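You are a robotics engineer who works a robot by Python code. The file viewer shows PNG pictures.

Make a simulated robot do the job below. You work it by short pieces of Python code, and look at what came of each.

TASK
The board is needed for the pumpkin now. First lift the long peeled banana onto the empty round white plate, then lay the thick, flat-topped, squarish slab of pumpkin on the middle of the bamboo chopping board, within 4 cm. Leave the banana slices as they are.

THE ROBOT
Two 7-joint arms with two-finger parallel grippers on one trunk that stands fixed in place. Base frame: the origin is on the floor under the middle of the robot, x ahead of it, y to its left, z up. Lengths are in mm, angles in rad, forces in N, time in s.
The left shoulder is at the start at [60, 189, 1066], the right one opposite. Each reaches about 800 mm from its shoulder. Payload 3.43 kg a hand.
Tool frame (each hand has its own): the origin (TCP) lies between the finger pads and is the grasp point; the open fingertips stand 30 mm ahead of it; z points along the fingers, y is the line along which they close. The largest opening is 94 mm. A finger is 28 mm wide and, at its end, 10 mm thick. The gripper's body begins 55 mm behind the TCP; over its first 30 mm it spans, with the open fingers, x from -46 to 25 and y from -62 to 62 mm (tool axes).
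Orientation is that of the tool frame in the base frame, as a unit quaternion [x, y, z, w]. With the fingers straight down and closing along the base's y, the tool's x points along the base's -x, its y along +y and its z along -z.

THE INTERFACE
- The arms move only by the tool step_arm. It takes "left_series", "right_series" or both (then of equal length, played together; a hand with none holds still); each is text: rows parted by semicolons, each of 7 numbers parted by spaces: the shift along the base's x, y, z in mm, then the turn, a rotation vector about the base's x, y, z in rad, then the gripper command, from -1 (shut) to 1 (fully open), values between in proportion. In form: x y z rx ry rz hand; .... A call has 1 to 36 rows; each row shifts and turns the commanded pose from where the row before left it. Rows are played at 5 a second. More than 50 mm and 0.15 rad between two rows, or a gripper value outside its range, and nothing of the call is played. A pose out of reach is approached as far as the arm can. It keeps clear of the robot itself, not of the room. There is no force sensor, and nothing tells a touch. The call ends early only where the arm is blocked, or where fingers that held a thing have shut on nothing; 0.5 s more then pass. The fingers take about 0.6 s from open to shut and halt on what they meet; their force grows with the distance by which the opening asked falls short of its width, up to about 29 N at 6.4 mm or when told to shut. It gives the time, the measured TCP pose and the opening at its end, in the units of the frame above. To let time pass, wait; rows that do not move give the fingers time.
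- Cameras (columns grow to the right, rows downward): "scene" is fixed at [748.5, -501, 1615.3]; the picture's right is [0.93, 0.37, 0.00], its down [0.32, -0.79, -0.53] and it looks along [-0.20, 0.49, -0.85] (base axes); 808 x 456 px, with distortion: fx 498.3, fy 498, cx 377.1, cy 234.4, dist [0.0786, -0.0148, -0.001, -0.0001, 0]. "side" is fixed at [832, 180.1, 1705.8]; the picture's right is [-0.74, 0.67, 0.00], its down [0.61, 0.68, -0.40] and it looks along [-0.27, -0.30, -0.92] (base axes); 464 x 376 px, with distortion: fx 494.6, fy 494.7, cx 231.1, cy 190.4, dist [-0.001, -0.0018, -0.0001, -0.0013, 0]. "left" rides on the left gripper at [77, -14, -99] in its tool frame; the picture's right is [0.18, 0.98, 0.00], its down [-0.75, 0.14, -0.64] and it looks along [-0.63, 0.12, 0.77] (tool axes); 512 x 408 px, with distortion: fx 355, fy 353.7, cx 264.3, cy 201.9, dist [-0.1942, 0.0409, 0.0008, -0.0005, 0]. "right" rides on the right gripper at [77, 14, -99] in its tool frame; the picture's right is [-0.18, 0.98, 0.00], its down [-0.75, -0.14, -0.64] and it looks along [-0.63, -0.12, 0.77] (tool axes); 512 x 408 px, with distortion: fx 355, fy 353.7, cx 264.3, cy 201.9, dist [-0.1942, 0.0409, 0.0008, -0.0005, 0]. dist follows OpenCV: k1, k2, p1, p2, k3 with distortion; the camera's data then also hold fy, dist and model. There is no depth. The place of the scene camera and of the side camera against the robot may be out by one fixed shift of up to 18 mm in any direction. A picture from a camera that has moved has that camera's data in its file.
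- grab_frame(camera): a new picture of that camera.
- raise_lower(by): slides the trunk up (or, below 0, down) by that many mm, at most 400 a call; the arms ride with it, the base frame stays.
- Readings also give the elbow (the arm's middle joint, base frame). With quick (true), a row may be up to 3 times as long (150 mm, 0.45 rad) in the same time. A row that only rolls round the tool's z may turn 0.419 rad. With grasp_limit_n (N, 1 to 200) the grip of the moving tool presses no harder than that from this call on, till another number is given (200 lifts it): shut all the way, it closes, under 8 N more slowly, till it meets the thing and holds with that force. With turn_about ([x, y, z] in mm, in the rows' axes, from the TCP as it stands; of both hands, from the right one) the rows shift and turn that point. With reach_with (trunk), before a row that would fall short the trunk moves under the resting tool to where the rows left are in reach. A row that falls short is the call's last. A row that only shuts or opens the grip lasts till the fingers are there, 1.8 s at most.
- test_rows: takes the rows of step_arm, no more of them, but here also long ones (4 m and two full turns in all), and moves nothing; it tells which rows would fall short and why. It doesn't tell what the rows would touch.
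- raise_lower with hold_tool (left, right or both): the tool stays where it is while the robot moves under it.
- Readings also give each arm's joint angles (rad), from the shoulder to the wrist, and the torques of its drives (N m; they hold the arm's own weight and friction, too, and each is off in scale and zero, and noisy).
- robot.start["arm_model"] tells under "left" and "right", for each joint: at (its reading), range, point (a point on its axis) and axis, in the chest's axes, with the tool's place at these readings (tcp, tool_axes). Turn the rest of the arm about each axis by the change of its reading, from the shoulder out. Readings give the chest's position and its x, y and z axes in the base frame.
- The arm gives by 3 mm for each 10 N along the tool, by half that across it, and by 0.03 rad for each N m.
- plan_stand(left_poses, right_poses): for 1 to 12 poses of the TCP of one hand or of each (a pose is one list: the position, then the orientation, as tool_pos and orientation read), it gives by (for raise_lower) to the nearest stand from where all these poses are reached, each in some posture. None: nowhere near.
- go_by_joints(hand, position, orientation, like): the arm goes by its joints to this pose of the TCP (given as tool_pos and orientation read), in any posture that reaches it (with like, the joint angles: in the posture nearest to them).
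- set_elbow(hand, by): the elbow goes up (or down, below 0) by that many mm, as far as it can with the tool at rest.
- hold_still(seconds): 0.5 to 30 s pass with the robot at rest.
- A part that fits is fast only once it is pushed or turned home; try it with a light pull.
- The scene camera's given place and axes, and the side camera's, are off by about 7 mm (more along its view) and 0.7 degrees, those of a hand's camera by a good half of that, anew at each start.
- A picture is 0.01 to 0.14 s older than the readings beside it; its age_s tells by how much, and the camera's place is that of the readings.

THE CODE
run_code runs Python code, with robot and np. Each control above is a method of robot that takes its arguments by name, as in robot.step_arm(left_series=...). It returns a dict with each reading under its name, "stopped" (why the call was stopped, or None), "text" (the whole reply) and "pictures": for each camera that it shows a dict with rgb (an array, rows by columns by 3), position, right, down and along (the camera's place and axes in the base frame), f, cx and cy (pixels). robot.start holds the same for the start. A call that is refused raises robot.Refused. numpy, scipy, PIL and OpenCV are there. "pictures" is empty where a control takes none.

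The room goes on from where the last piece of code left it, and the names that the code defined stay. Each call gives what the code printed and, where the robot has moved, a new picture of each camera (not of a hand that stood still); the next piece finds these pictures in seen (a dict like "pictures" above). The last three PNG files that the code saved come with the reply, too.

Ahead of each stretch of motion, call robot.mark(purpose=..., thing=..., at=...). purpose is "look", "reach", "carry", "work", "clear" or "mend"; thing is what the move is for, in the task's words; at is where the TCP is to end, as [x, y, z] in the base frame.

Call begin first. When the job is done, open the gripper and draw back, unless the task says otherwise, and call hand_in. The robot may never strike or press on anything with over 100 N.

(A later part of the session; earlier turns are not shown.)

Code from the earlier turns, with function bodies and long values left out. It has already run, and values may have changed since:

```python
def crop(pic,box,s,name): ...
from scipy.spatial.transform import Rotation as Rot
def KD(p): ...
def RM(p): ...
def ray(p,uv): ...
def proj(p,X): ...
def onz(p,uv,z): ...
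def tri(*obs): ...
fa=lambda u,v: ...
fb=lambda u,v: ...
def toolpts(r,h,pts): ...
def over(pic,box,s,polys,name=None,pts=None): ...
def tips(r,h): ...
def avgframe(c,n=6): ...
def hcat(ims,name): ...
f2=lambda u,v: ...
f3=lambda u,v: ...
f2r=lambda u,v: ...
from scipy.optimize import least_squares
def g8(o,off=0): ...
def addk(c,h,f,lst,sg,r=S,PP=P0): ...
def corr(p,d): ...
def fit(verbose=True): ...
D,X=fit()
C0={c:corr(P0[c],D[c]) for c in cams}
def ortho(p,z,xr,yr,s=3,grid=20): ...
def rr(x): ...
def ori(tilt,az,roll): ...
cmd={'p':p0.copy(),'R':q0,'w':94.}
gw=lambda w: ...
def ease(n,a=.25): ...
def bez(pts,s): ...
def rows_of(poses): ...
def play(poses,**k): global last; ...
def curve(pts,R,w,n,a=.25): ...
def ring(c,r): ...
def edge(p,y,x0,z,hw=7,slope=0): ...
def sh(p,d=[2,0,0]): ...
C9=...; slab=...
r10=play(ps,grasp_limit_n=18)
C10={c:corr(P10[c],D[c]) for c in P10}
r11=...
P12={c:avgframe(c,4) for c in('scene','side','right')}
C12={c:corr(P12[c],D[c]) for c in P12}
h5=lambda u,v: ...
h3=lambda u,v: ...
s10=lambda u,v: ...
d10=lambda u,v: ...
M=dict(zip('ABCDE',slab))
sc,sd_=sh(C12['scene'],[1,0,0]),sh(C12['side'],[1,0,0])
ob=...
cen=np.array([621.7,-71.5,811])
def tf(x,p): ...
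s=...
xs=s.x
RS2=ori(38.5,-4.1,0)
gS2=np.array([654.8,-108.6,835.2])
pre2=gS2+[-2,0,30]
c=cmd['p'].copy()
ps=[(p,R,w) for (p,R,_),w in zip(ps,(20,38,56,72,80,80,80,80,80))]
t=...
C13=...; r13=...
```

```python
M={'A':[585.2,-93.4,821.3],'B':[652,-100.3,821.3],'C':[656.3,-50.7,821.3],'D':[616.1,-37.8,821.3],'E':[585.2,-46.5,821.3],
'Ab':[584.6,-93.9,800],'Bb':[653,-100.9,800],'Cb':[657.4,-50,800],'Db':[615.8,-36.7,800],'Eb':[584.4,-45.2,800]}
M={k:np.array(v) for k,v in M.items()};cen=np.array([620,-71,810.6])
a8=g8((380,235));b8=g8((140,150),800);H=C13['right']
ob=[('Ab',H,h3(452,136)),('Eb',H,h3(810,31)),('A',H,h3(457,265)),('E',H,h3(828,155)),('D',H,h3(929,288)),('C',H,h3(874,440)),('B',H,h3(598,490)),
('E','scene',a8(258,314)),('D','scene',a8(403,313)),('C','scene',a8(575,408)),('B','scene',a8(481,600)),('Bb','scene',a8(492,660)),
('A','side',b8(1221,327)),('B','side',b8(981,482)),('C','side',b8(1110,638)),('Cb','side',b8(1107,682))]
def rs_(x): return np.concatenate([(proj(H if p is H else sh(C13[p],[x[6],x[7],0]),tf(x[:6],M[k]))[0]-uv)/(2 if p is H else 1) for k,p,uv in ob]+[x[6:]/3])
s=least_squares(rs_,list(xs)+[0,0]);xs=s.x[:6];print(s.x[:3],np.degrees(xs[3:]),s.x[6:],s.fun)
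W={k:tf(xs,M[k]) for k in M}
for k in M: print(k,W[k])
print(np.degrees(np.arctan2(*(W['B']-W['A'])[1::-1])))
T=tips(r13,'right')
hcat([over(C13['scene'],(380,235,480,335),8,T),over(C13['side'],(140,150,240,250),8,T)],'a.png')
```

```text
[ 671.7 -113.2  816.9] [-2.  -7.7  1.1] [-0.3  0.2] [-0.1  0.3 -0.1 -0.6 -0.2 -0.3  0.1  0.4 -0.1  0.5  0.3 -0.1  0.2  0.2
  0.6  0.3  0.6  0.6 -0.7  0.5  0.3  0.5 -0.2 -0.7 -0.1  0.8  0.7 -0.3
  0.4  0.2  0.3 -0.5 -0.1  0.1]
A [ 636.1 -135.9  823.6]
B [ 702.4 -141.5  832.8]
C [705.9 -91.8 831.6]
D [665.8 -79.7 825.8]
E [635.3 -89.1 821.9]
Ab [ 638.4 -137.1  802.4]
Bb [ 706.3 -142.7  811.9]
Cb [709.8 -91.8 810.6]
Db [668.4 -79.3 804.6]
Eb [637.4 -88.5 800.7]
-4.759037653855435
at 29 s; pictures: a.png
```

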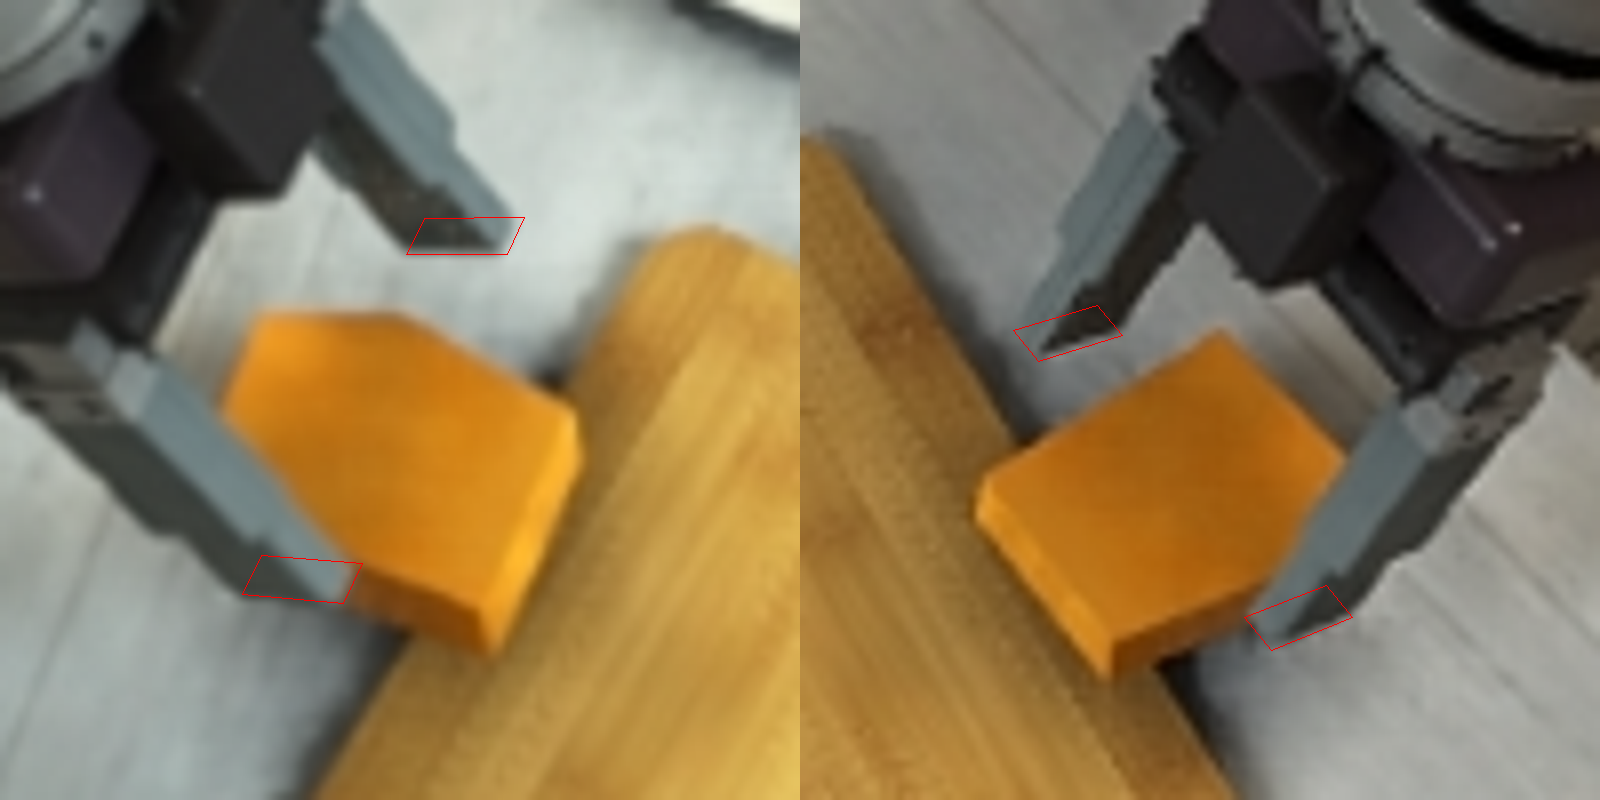

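```python
Rrel=ori(32.5,-5.9,0);u=np.array([np.cos(np.radians(-5.9)),np.sin(np.radians(-5.9)),0])
prel=M['Db']-7*u-[0,0,2]-Rrel.apply([14,30,30])
RS2=Rot.from_rotvec(xs[3:])*Rrel;gS2=tf(xs,prel);print(gS2)
tg=gS2-[-1.2,.6,.8]
ps=curve([tg],RS2,73,4,.4)+[(tg,RS2,0)]
t=robot.test_rows(right_series=rows_of(ps))['text'];print(t)
if 'every row' in t:
    robot.mark(purpose='mend',thing='slab of pumpkin',at=[float(v) for v in gS2])
    r14=play(ps)
    P14={c:avgframe(c,3) for c in('scene','side','right')};C14={c:corr(P14[c],D[c]) for c in P14}
    print(tips(r14,'right'))
    sl=[[W[k] for k in 'ABCDE'],[W[k+'b'] for k in 'ABCDE']]
    over(C14['right'],(110,40,410,240),5,tips(r14,'right')+sl,'b.png')
    hcat([over(C14['scene'],(380,235,480,335),8,[]),over(C14['side'],(140,150,240,250),8,[])],'a.png')
```

```text
[ 650.5 -107.3  834.2]
every row is in reach
time_s: 31.4
left_tool_pos: [403.5, 169.3, 1020.9]
left_orientation: [0.001, 1.0, 0.0, -0.001]
left_grip_width: 94.0
left_joint angles: [-0.051, 0.063, 0.332, 1.806, 0.0, 0.941, 0.051]
left_joint torques: [0.42, -9.24, -8.17, -4.78, -0.03, 0.1, -0.02]
left_elbow: [162.8, 182.6, 1358.0]
right_tool_pos: [650.3, -109.6, 834.8]
right_orientation: [0.036, 0.938, -0.026, 0.344]
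right_grip_width: 61.2
right_joint angles: [-0.204, 0.653, 0.864, 0.874, -1.239, 0.215, 1.442]
right_joint torques: [0.47, -15.77, -10.86, -5.33, -0.13, -0.07, -0.03]
right_elbow: [311.7, -137.5, 1165.9]
right joints allow a turn about the tool's z of: [2.269, -5.236]
trunk travel left (down, up): [-638.0, 352.0]
chest position: [2.4, -0.3, 1065.2]
chest axes: [[1.0, 0.0, -0.0018], [0.0, 1.0, -0.0003], [0.0018, 0.0003, 1.0]]
err [-1.4 -1.7  1.4] [-0.1  0.   0. ]
[array([[682.9, -82. , 820.3],
       [661.6, -80.6, 802.1],
       [662.4, -70.7, 801.9],
       [683.7, -72.1, 820. ]]), array([[ 677.6, -143. ,  821.7],
       [ 656.3, -141.6,  803.6],
       [ 655.5, -151.6,  803.9],
       [ 676.8, -152.9,  822. ]])]
at 31 s; pictures: scene, right, side, b.png, a.png
```

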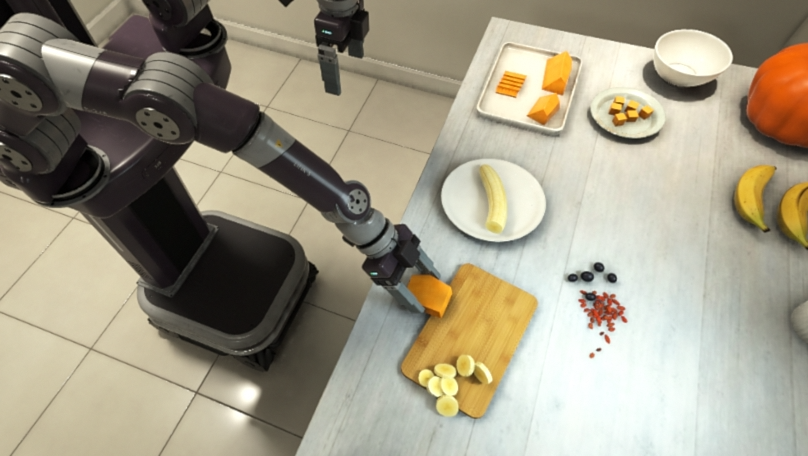

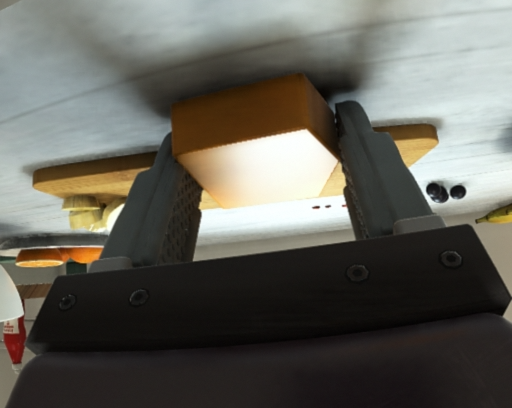

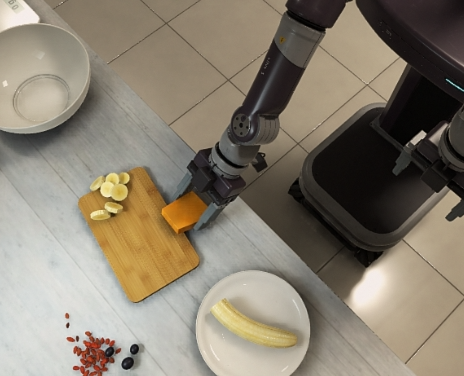

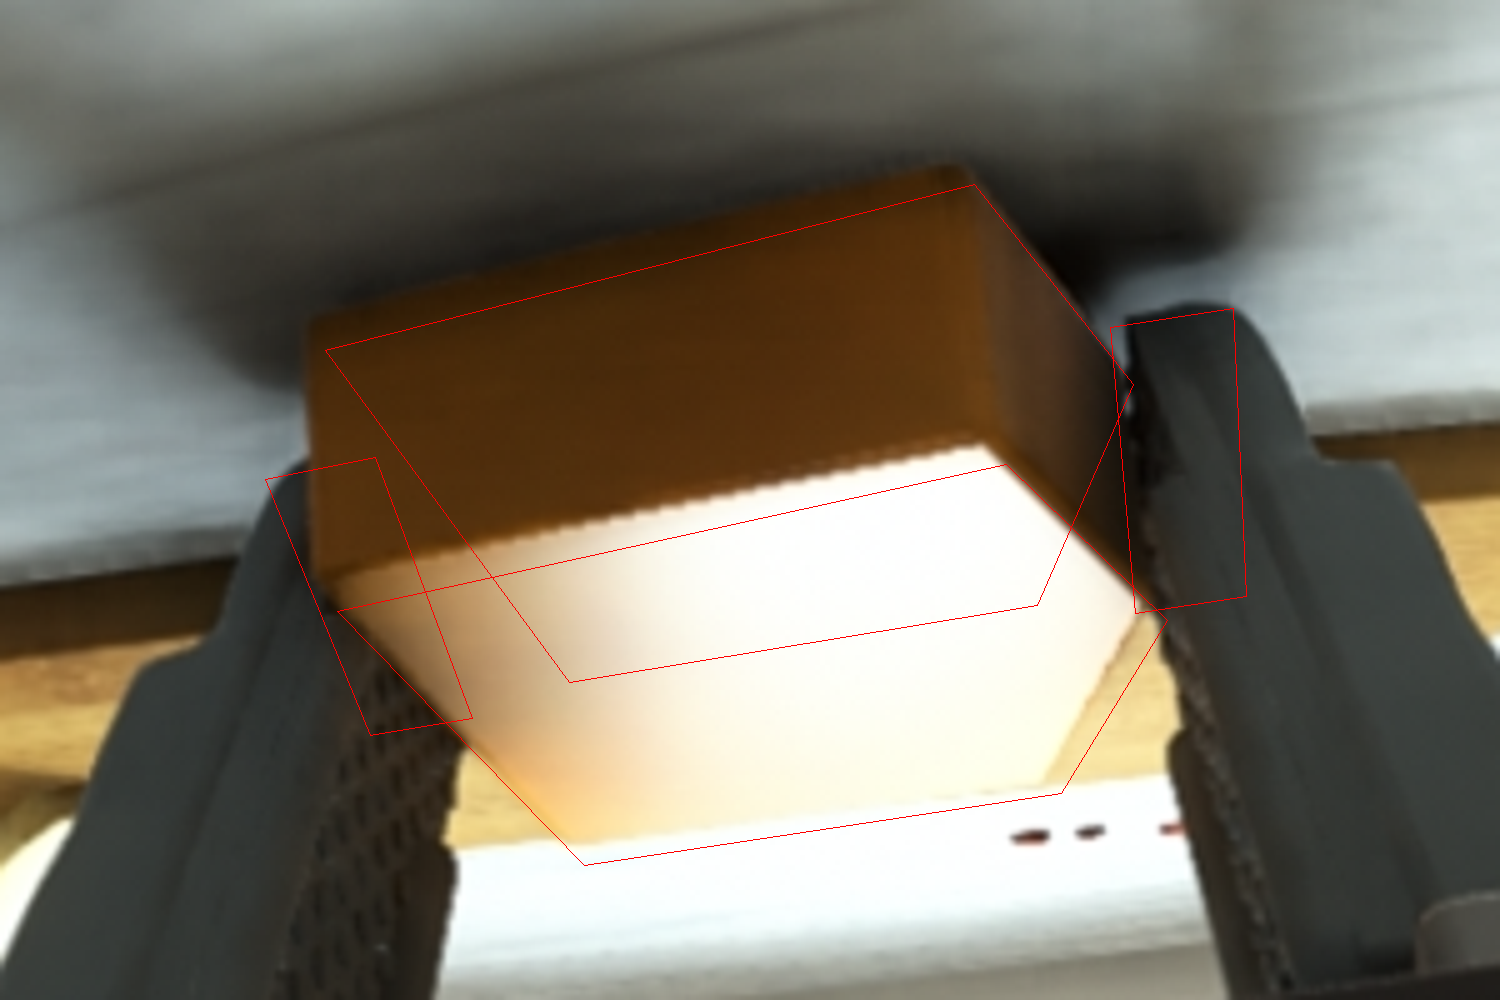

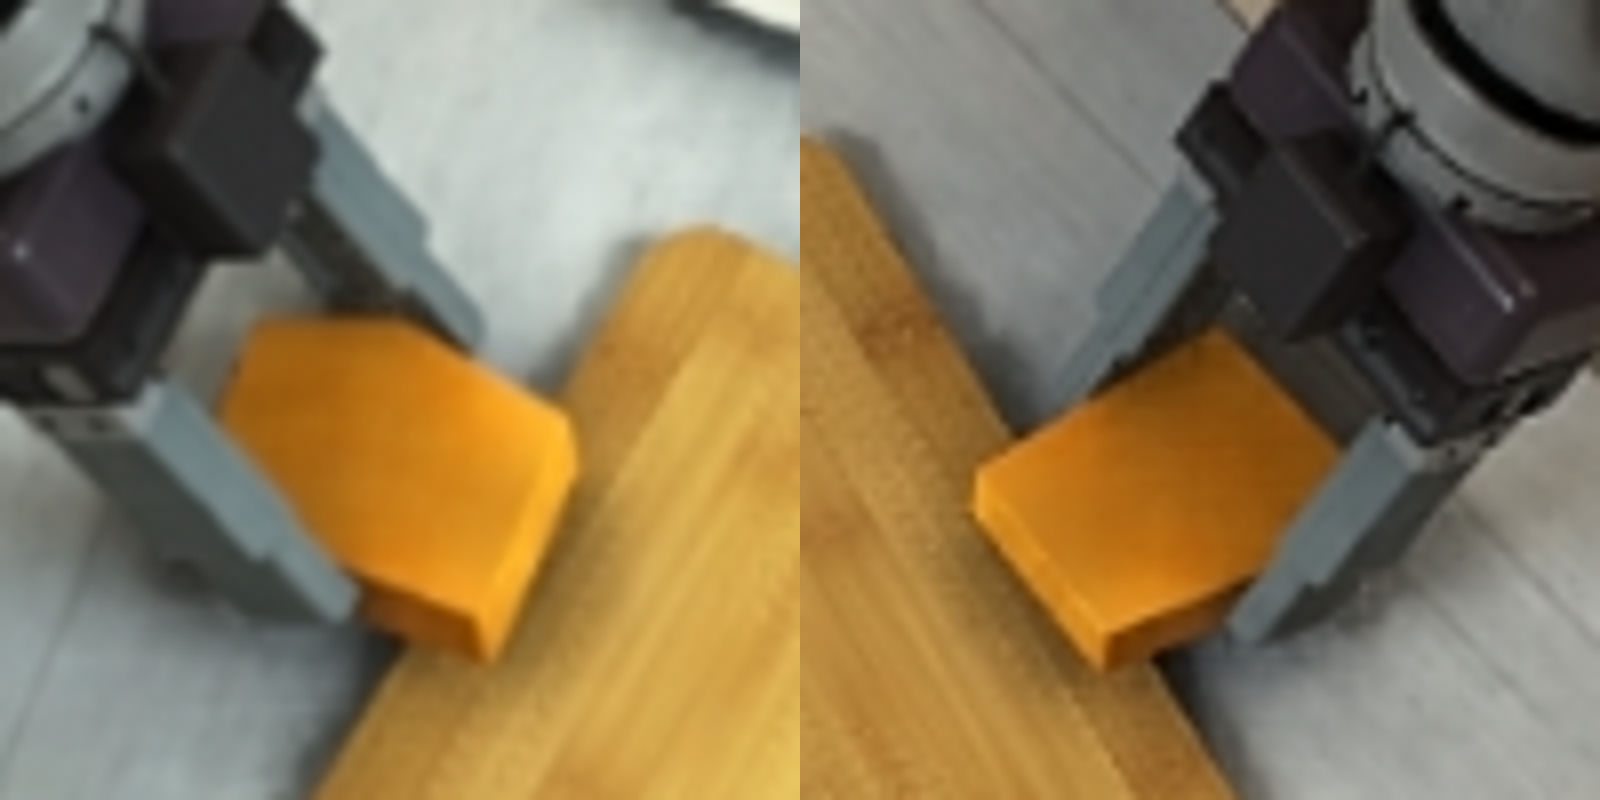

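```python
RS3=ori(32.5,-6,0);c=cmd['p'].copy()
tg=np.array([660,-110,851.])
ps=curve([c+[0,0,13],tg],RS3,0,5,.45)
robot.mark(purpose='carry',thing='slab of pumpkin',at=[float(v) for v in tg])
r15=play(ps)
P15={c:avgframe(c,3) for c in('scene','side','right')};C15={c:corr(P15[c],D[c]) for c in P15}
print(tips(r15,'right'))
hcat([over(C14['right'],(110,40,410,240),3,[]),over(C15['right'],(110,40,410,240),3,[])],'b.png')
```

```text
time_s: 32.9
left_tool_pos: [403.4, 169.3, 1020.9]
left_orientation: [0.001, 1.0, 0.0, -0.001]
left_grip_width: 94.0
left_joint angles: [-0.051, 0.063, 0.332, 1.808, 0.0, 0.939, 0.051]
left_joint torques: [0.5, -8.27, -8.34, -4.89, -0.04, 0.07, -0.02]
left_elbow: [162.8, 182.6, 1358.0]
right_tool_pos: [658.6, -110.0, 851.3]
right_orientation: [0.049, 0.958, -0.015, 0.28]
right_grip_width: 61.2
right_joint angles: [-0.183, 0.916, 0.227, 1.241, -0.646, 0.258, 0.873]
right_joint torques: [0.13, -16.76, -11.2, -5.64, -0.05, -0.39, -0.11]
right_elbow: [339.3, -138.6, 1199.3]
right joints allow a turn about the tool's z of: [2.269, -3.84]
trunk travel left (down, up): [-638.0, 352.0]
chest position: [2.7, -0.4, 1065.2]
chest axes: [[1.0, 0.0, -0.002], [0.0, 1.0, -0.0002], [0.002, 0.0002, 1.0]]
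err [-1.4  0.   0.3] [-0.1 -0.1  0.1]
[array([[689.5, -82.4, 833.5],
       [666.1, -80.1, 818.4],
       [667.1, -70.1, 818.4],
       [690.6, -72.5, 833.5]]), array([[ 683.3, -143.3,  833.6],
       [ 659.8, -140.9,  818.5],
       [ 658.8, -150.9,  818.5],
       [ 682.2, -153.3,  833.6]])]
at 33 s; pictures: scene, right, side, b.png
```

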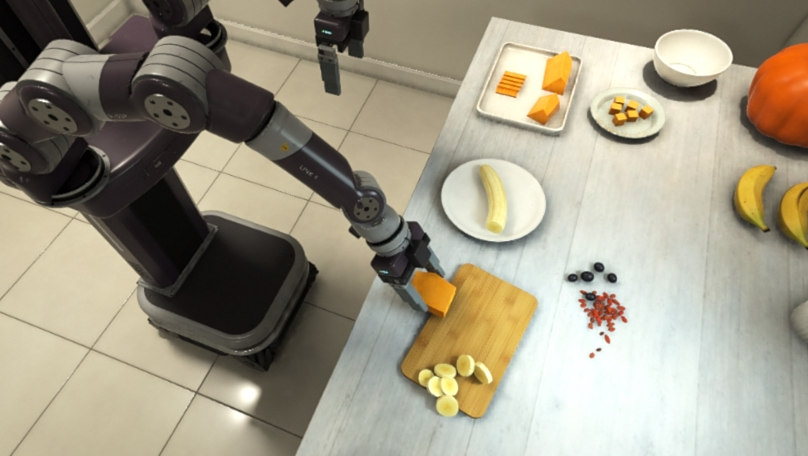

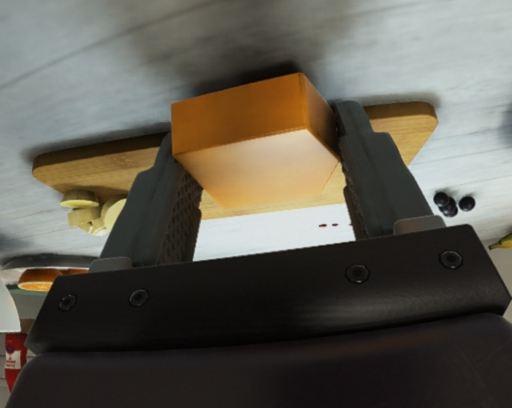

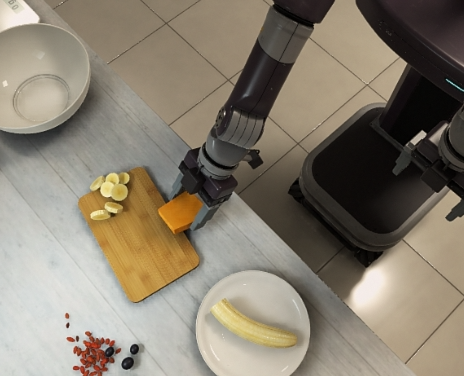

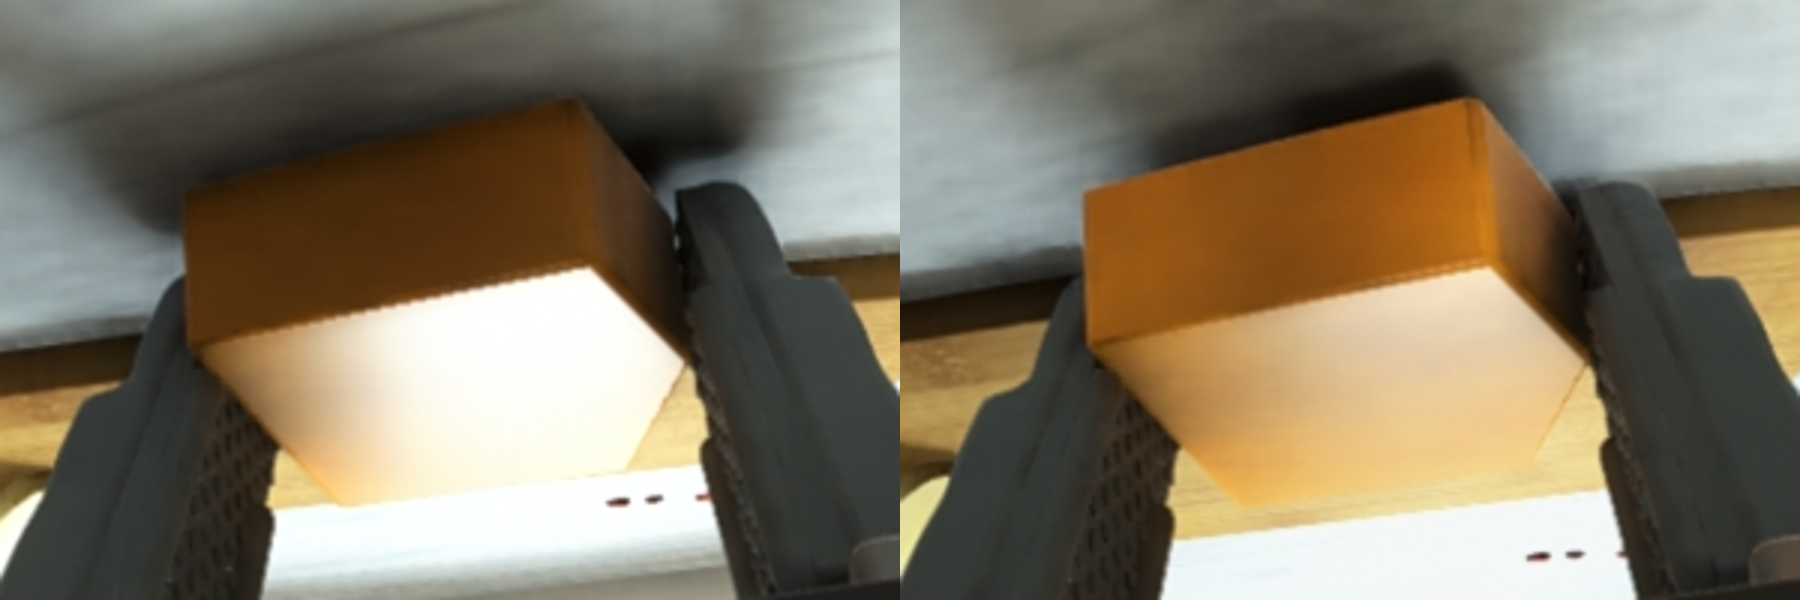

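```python
c=cmd['p'].copy();tg=np.array([747.5,-134,841.8])
ps=curve([c+[30,-7,8],tg+[-2,0,19],tg],RS3,0,10,.35)
t=robot.test_rows(right_series=rows_of(ps))['text'];print(t)
if 'every row' in t:
    robot.mark(purpose='carry',thing='slab of pumpkin',at=[float(v) for v in tg])
    r16=play(ps)
    P16={c:avgframe(c,3) for c in('scene','side','right')};C16={c:corr(P16[c],D[c]) for c in P16}
    print(tips(r16,'right'))
    hcat([over(C15['right'],(60,40,410,240),3,[]),over(C16['right'],(60,40,410,240),3,[])],'b.png')
    hcat([over(C16['scene'],(395,255,545,425),5,[]),over(C16['side'],(70,160,210,310),5,[])],'a.png')
```

```text
every row is in reach
time_s: 35.0
left_tool_pos: [403.6, 169.1, 1020.9]
left_orientation: [0.001, 1.0, 0.0, -0.001]
left_grip_width: 94.0
left_joint angles: [-0.051, 0.061, 0.332, 1.808, 0.0, 0.939, 0.051]
left_joint torques: [0.49, -8.69, -8.1, -4.93, -0.02, 0.09, 0.0]
left_elbow: [162.9, 185.1, 1357.9]
right_tool_pos: [749.2, -134.0, 842.9]
right_orientation: [0.049, 0.958, -0.015, 0.28]
right_grip_width: 61.2
right_joint angles: [-0.115, 1.407, -0.089, 0.686, -0.213, 0.588, 0.363]
right_joint torques: [0.28, -20.31, -12.17, -6.33, -0.18, -0.77, -0.03]
right_elbow: [376.5, -152.8, 1095.8]
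right joints allow a turn about the tool's z of: [2.618, -3.316]
trunk travel left (down, up): [-638.0, 352.0]
chest position: [3.0, -0.5, 1065.2]
chest axes: [[1.0, 0.0, -0.0024], [0.0, 1.0, -0.0001], [0.0024, 0.0001, 1.0]]
err [1.7 0.  1.1] [-0.1 -0.1  0.1]
[array([[ 780.1, -106.4,  825.1],
       [ 756.7, -104.1,  810. ],
       [ 757.7,  -94.1,  810. ],
       [ 781.2,  -96.5,  825.1]]), array([[ 773.9, -167.3,  825.2],
       [ 750.4, -164.9,  810.1],
       [ 749.4, -174.9,  810.1],
       [ 772.8, -177.3,  825.2]])]
at 35 s; pictures: scene, right, side, a.png
```

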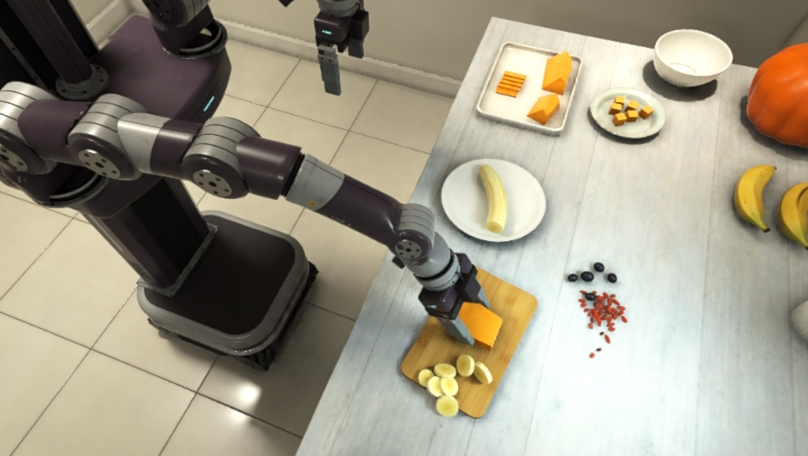

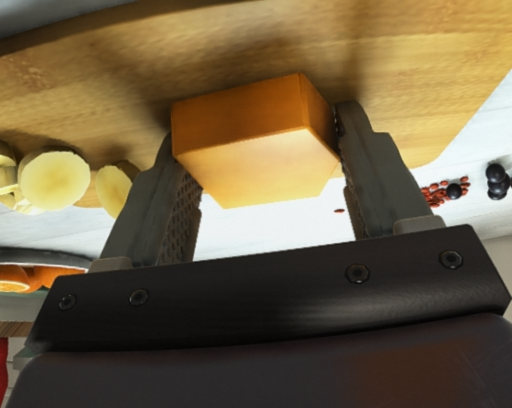

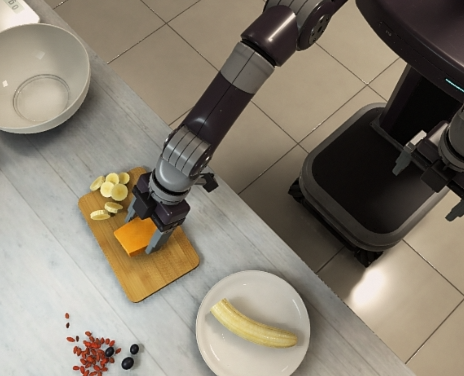

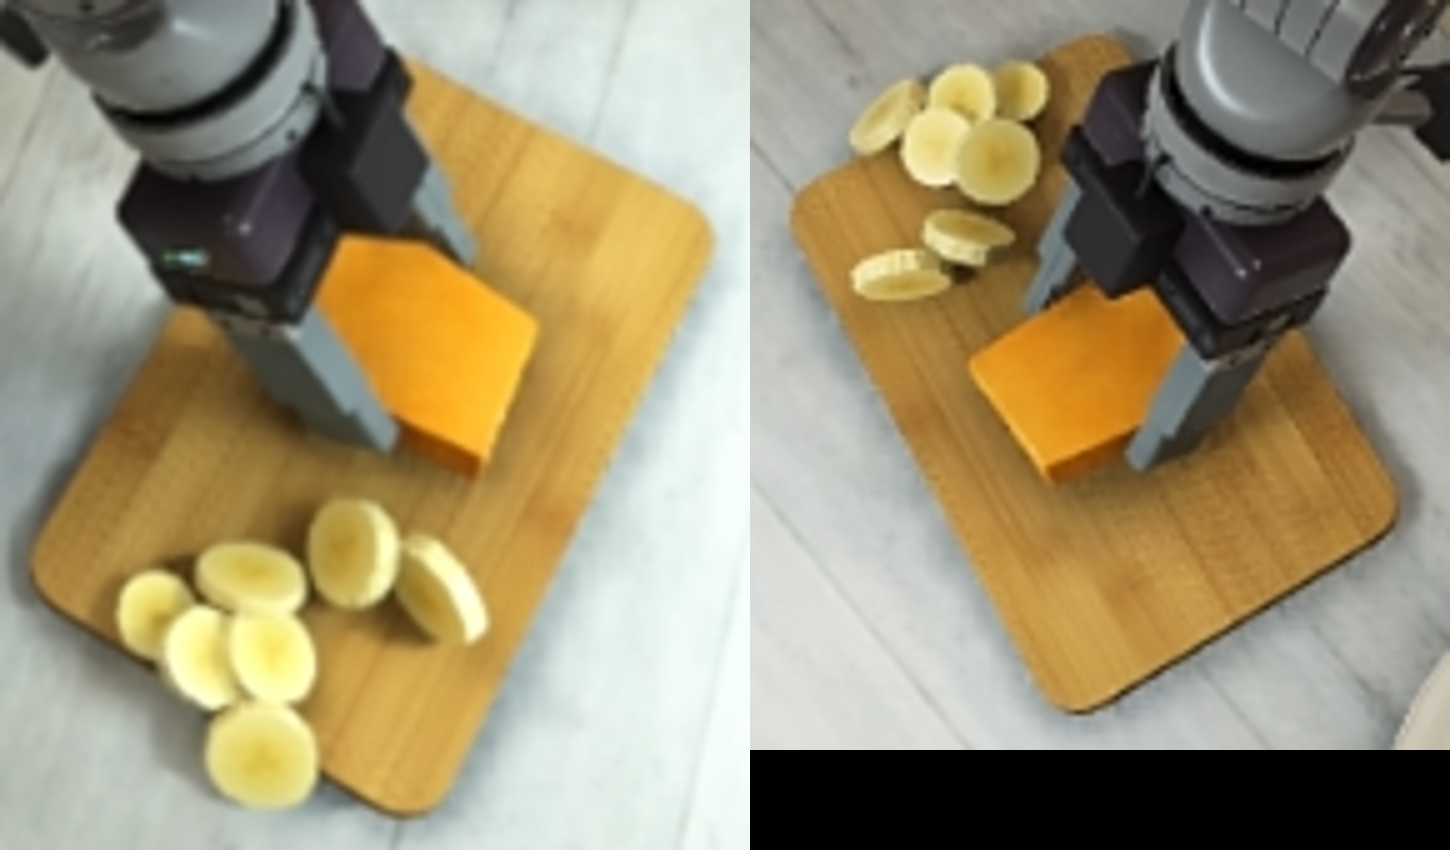

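```python
c=cmd['p'].copy();tg=c+[-115,12,150]
ps=curve([c+[-25,3,65],tg],RS3,94,9,.4)
ps=[(c,RS3,72)]+[(p,R,w) for (p,R,_),w in zip(ps,(72,72,72,72,80,88,94,94,94))]
t=robot.test_rows(right_series=rows_of(ps))['text'];print(t)
if 'every row' in t:
    robot.mark(purpose='clear',thing='slab of pumpkin',at=[float(v) for v in tg])
    r17=play(ps)
    P17={c:avgframe(c,4) for c in('scene','side')};C17={c:corr(P17[c],D[c]) for c in P17}
    hcat([ortho(C17[c],z,(600,880),(-320,260),2) for c,z in(('scene',830),('side',830),('side',809))],'a.png')
    hcat([over(p['scene'],(370,10,808,456),2,[]) for p in(C0,C17)],'b.png')
```

```text
every row is in reach
time_s: 37.6
left_tool_pos: [403.6, 169.2, 1020.8]
left_orientation: [0.001, 1.0, 0.0, -0.001]
left_grip_width: 94.0
left_joint angles: [-0.051, 0.065, 0.332, 1.805, 0.0, 0.941, 0.051]
left_joint torques: [0.43, -9.42, -8.14, -4.31, -0.03, 0.01, 0.01]
left_elbow: [166.3, 187.1, 1356.3]
right_tool_pos: [633.3, -120.1, 991.2]
right_orientation: [0.048, 0.959, -0.014, 0.279]
right_grip_width: 94.0
right_joint angles: [-0.168, 0.63, 0.099, 1.442, -0.342, 0.44, 0.541]
right_joint torques: [0.37, -15.13, -10.49, -5.61, -0.01, -0.45, -0.12]
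right_elbow: [281.2, -152.2, 1288.3]
right joints allow a turn about the tool's z of: [2.443, -3.491]
trunk travel left (down, up): [-638.0, 352.0]
chest position: [1.7, 0.4, 1066.9]
chest axes: [[1.0, 0.0, -0.0017], [0.0, 1.0, -0.0002], [0.0017, 0.0002, 1.0]]
err [ 0.8  1.9 -0.6] [0.  0.1 0.3]
at 38 s; pictures: scene, right, side, a.png, b.png
```

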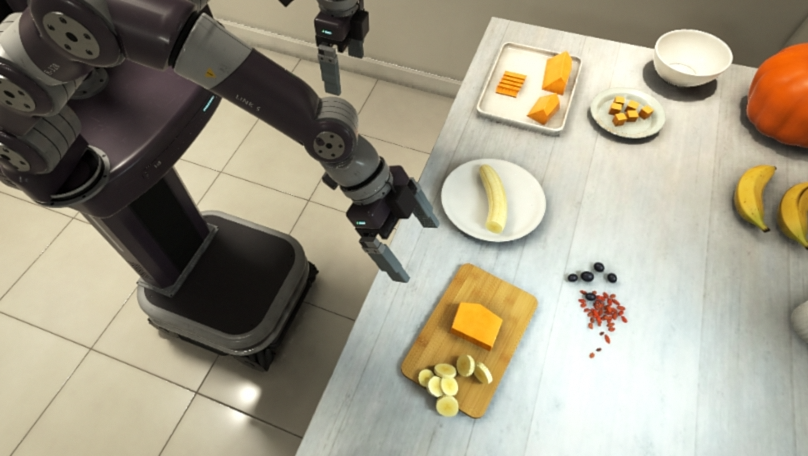

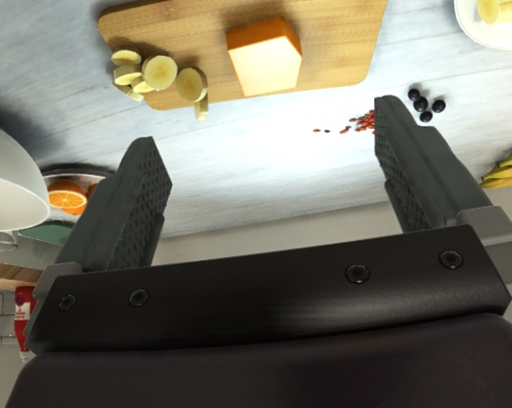

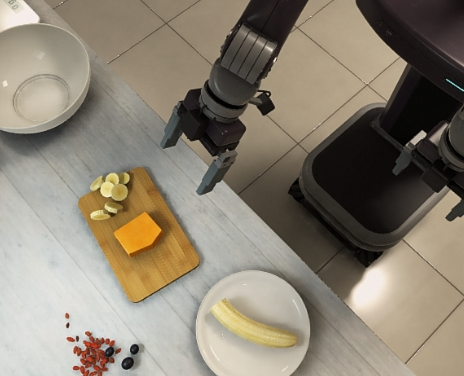

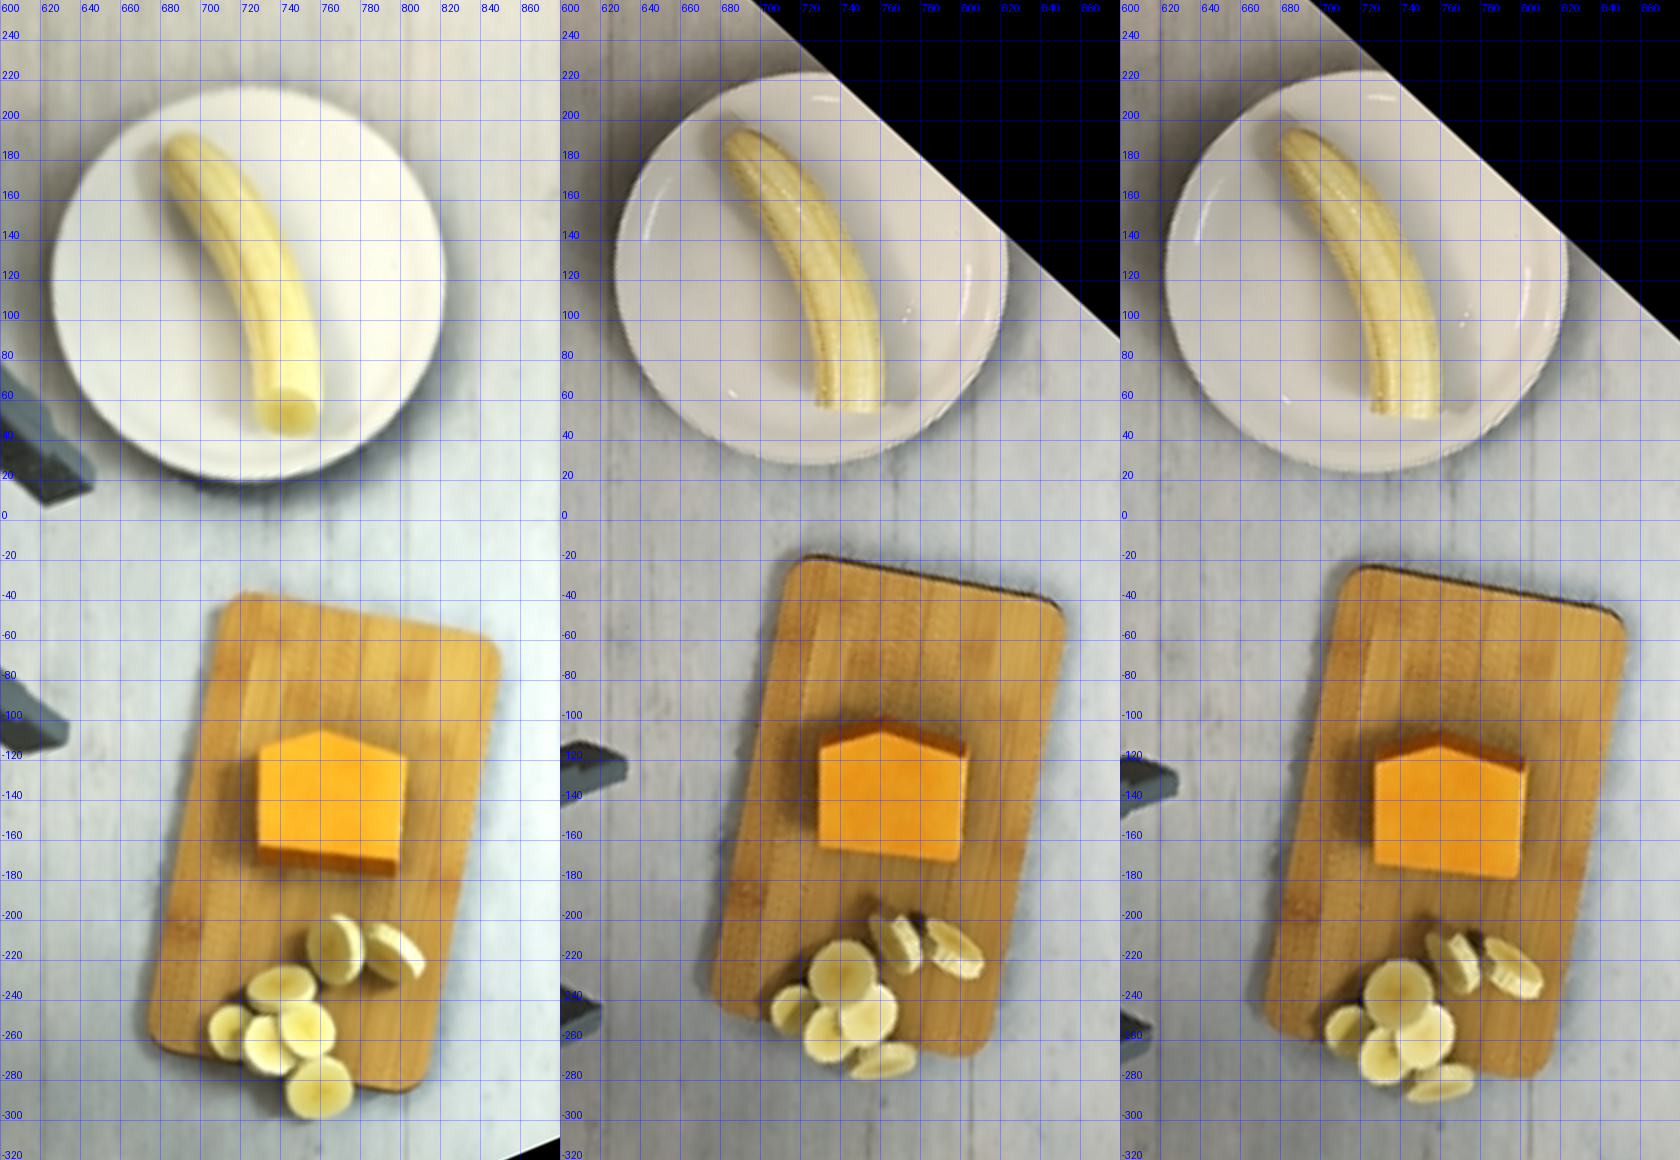

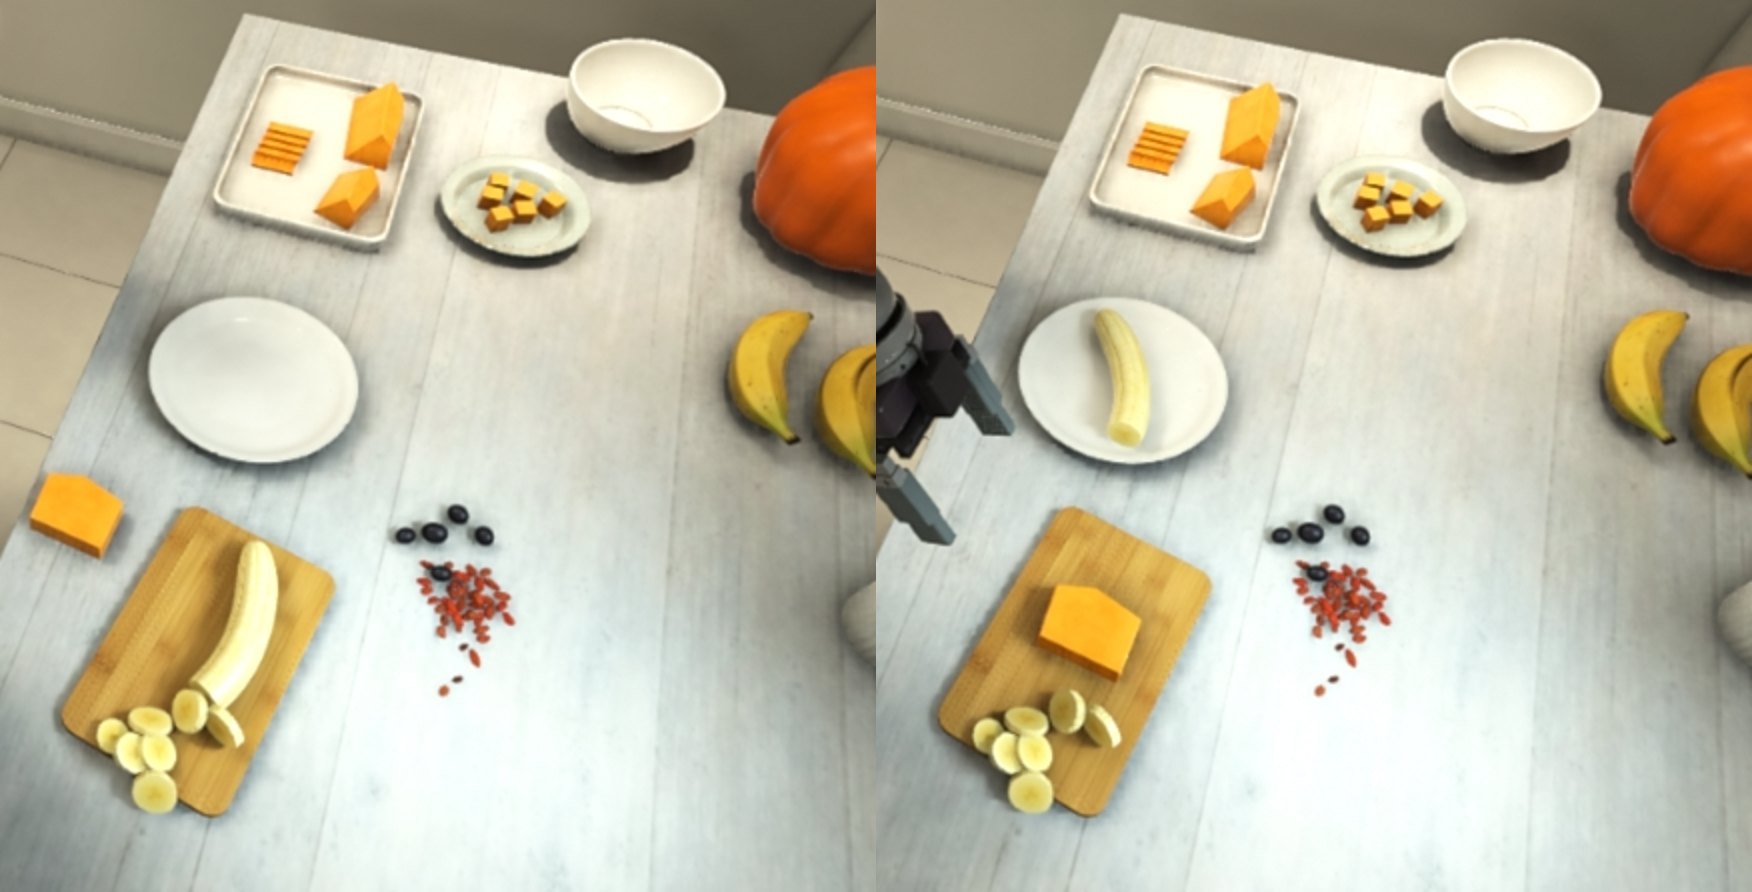

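Request:
hand_in()

```text
Handed in.
```

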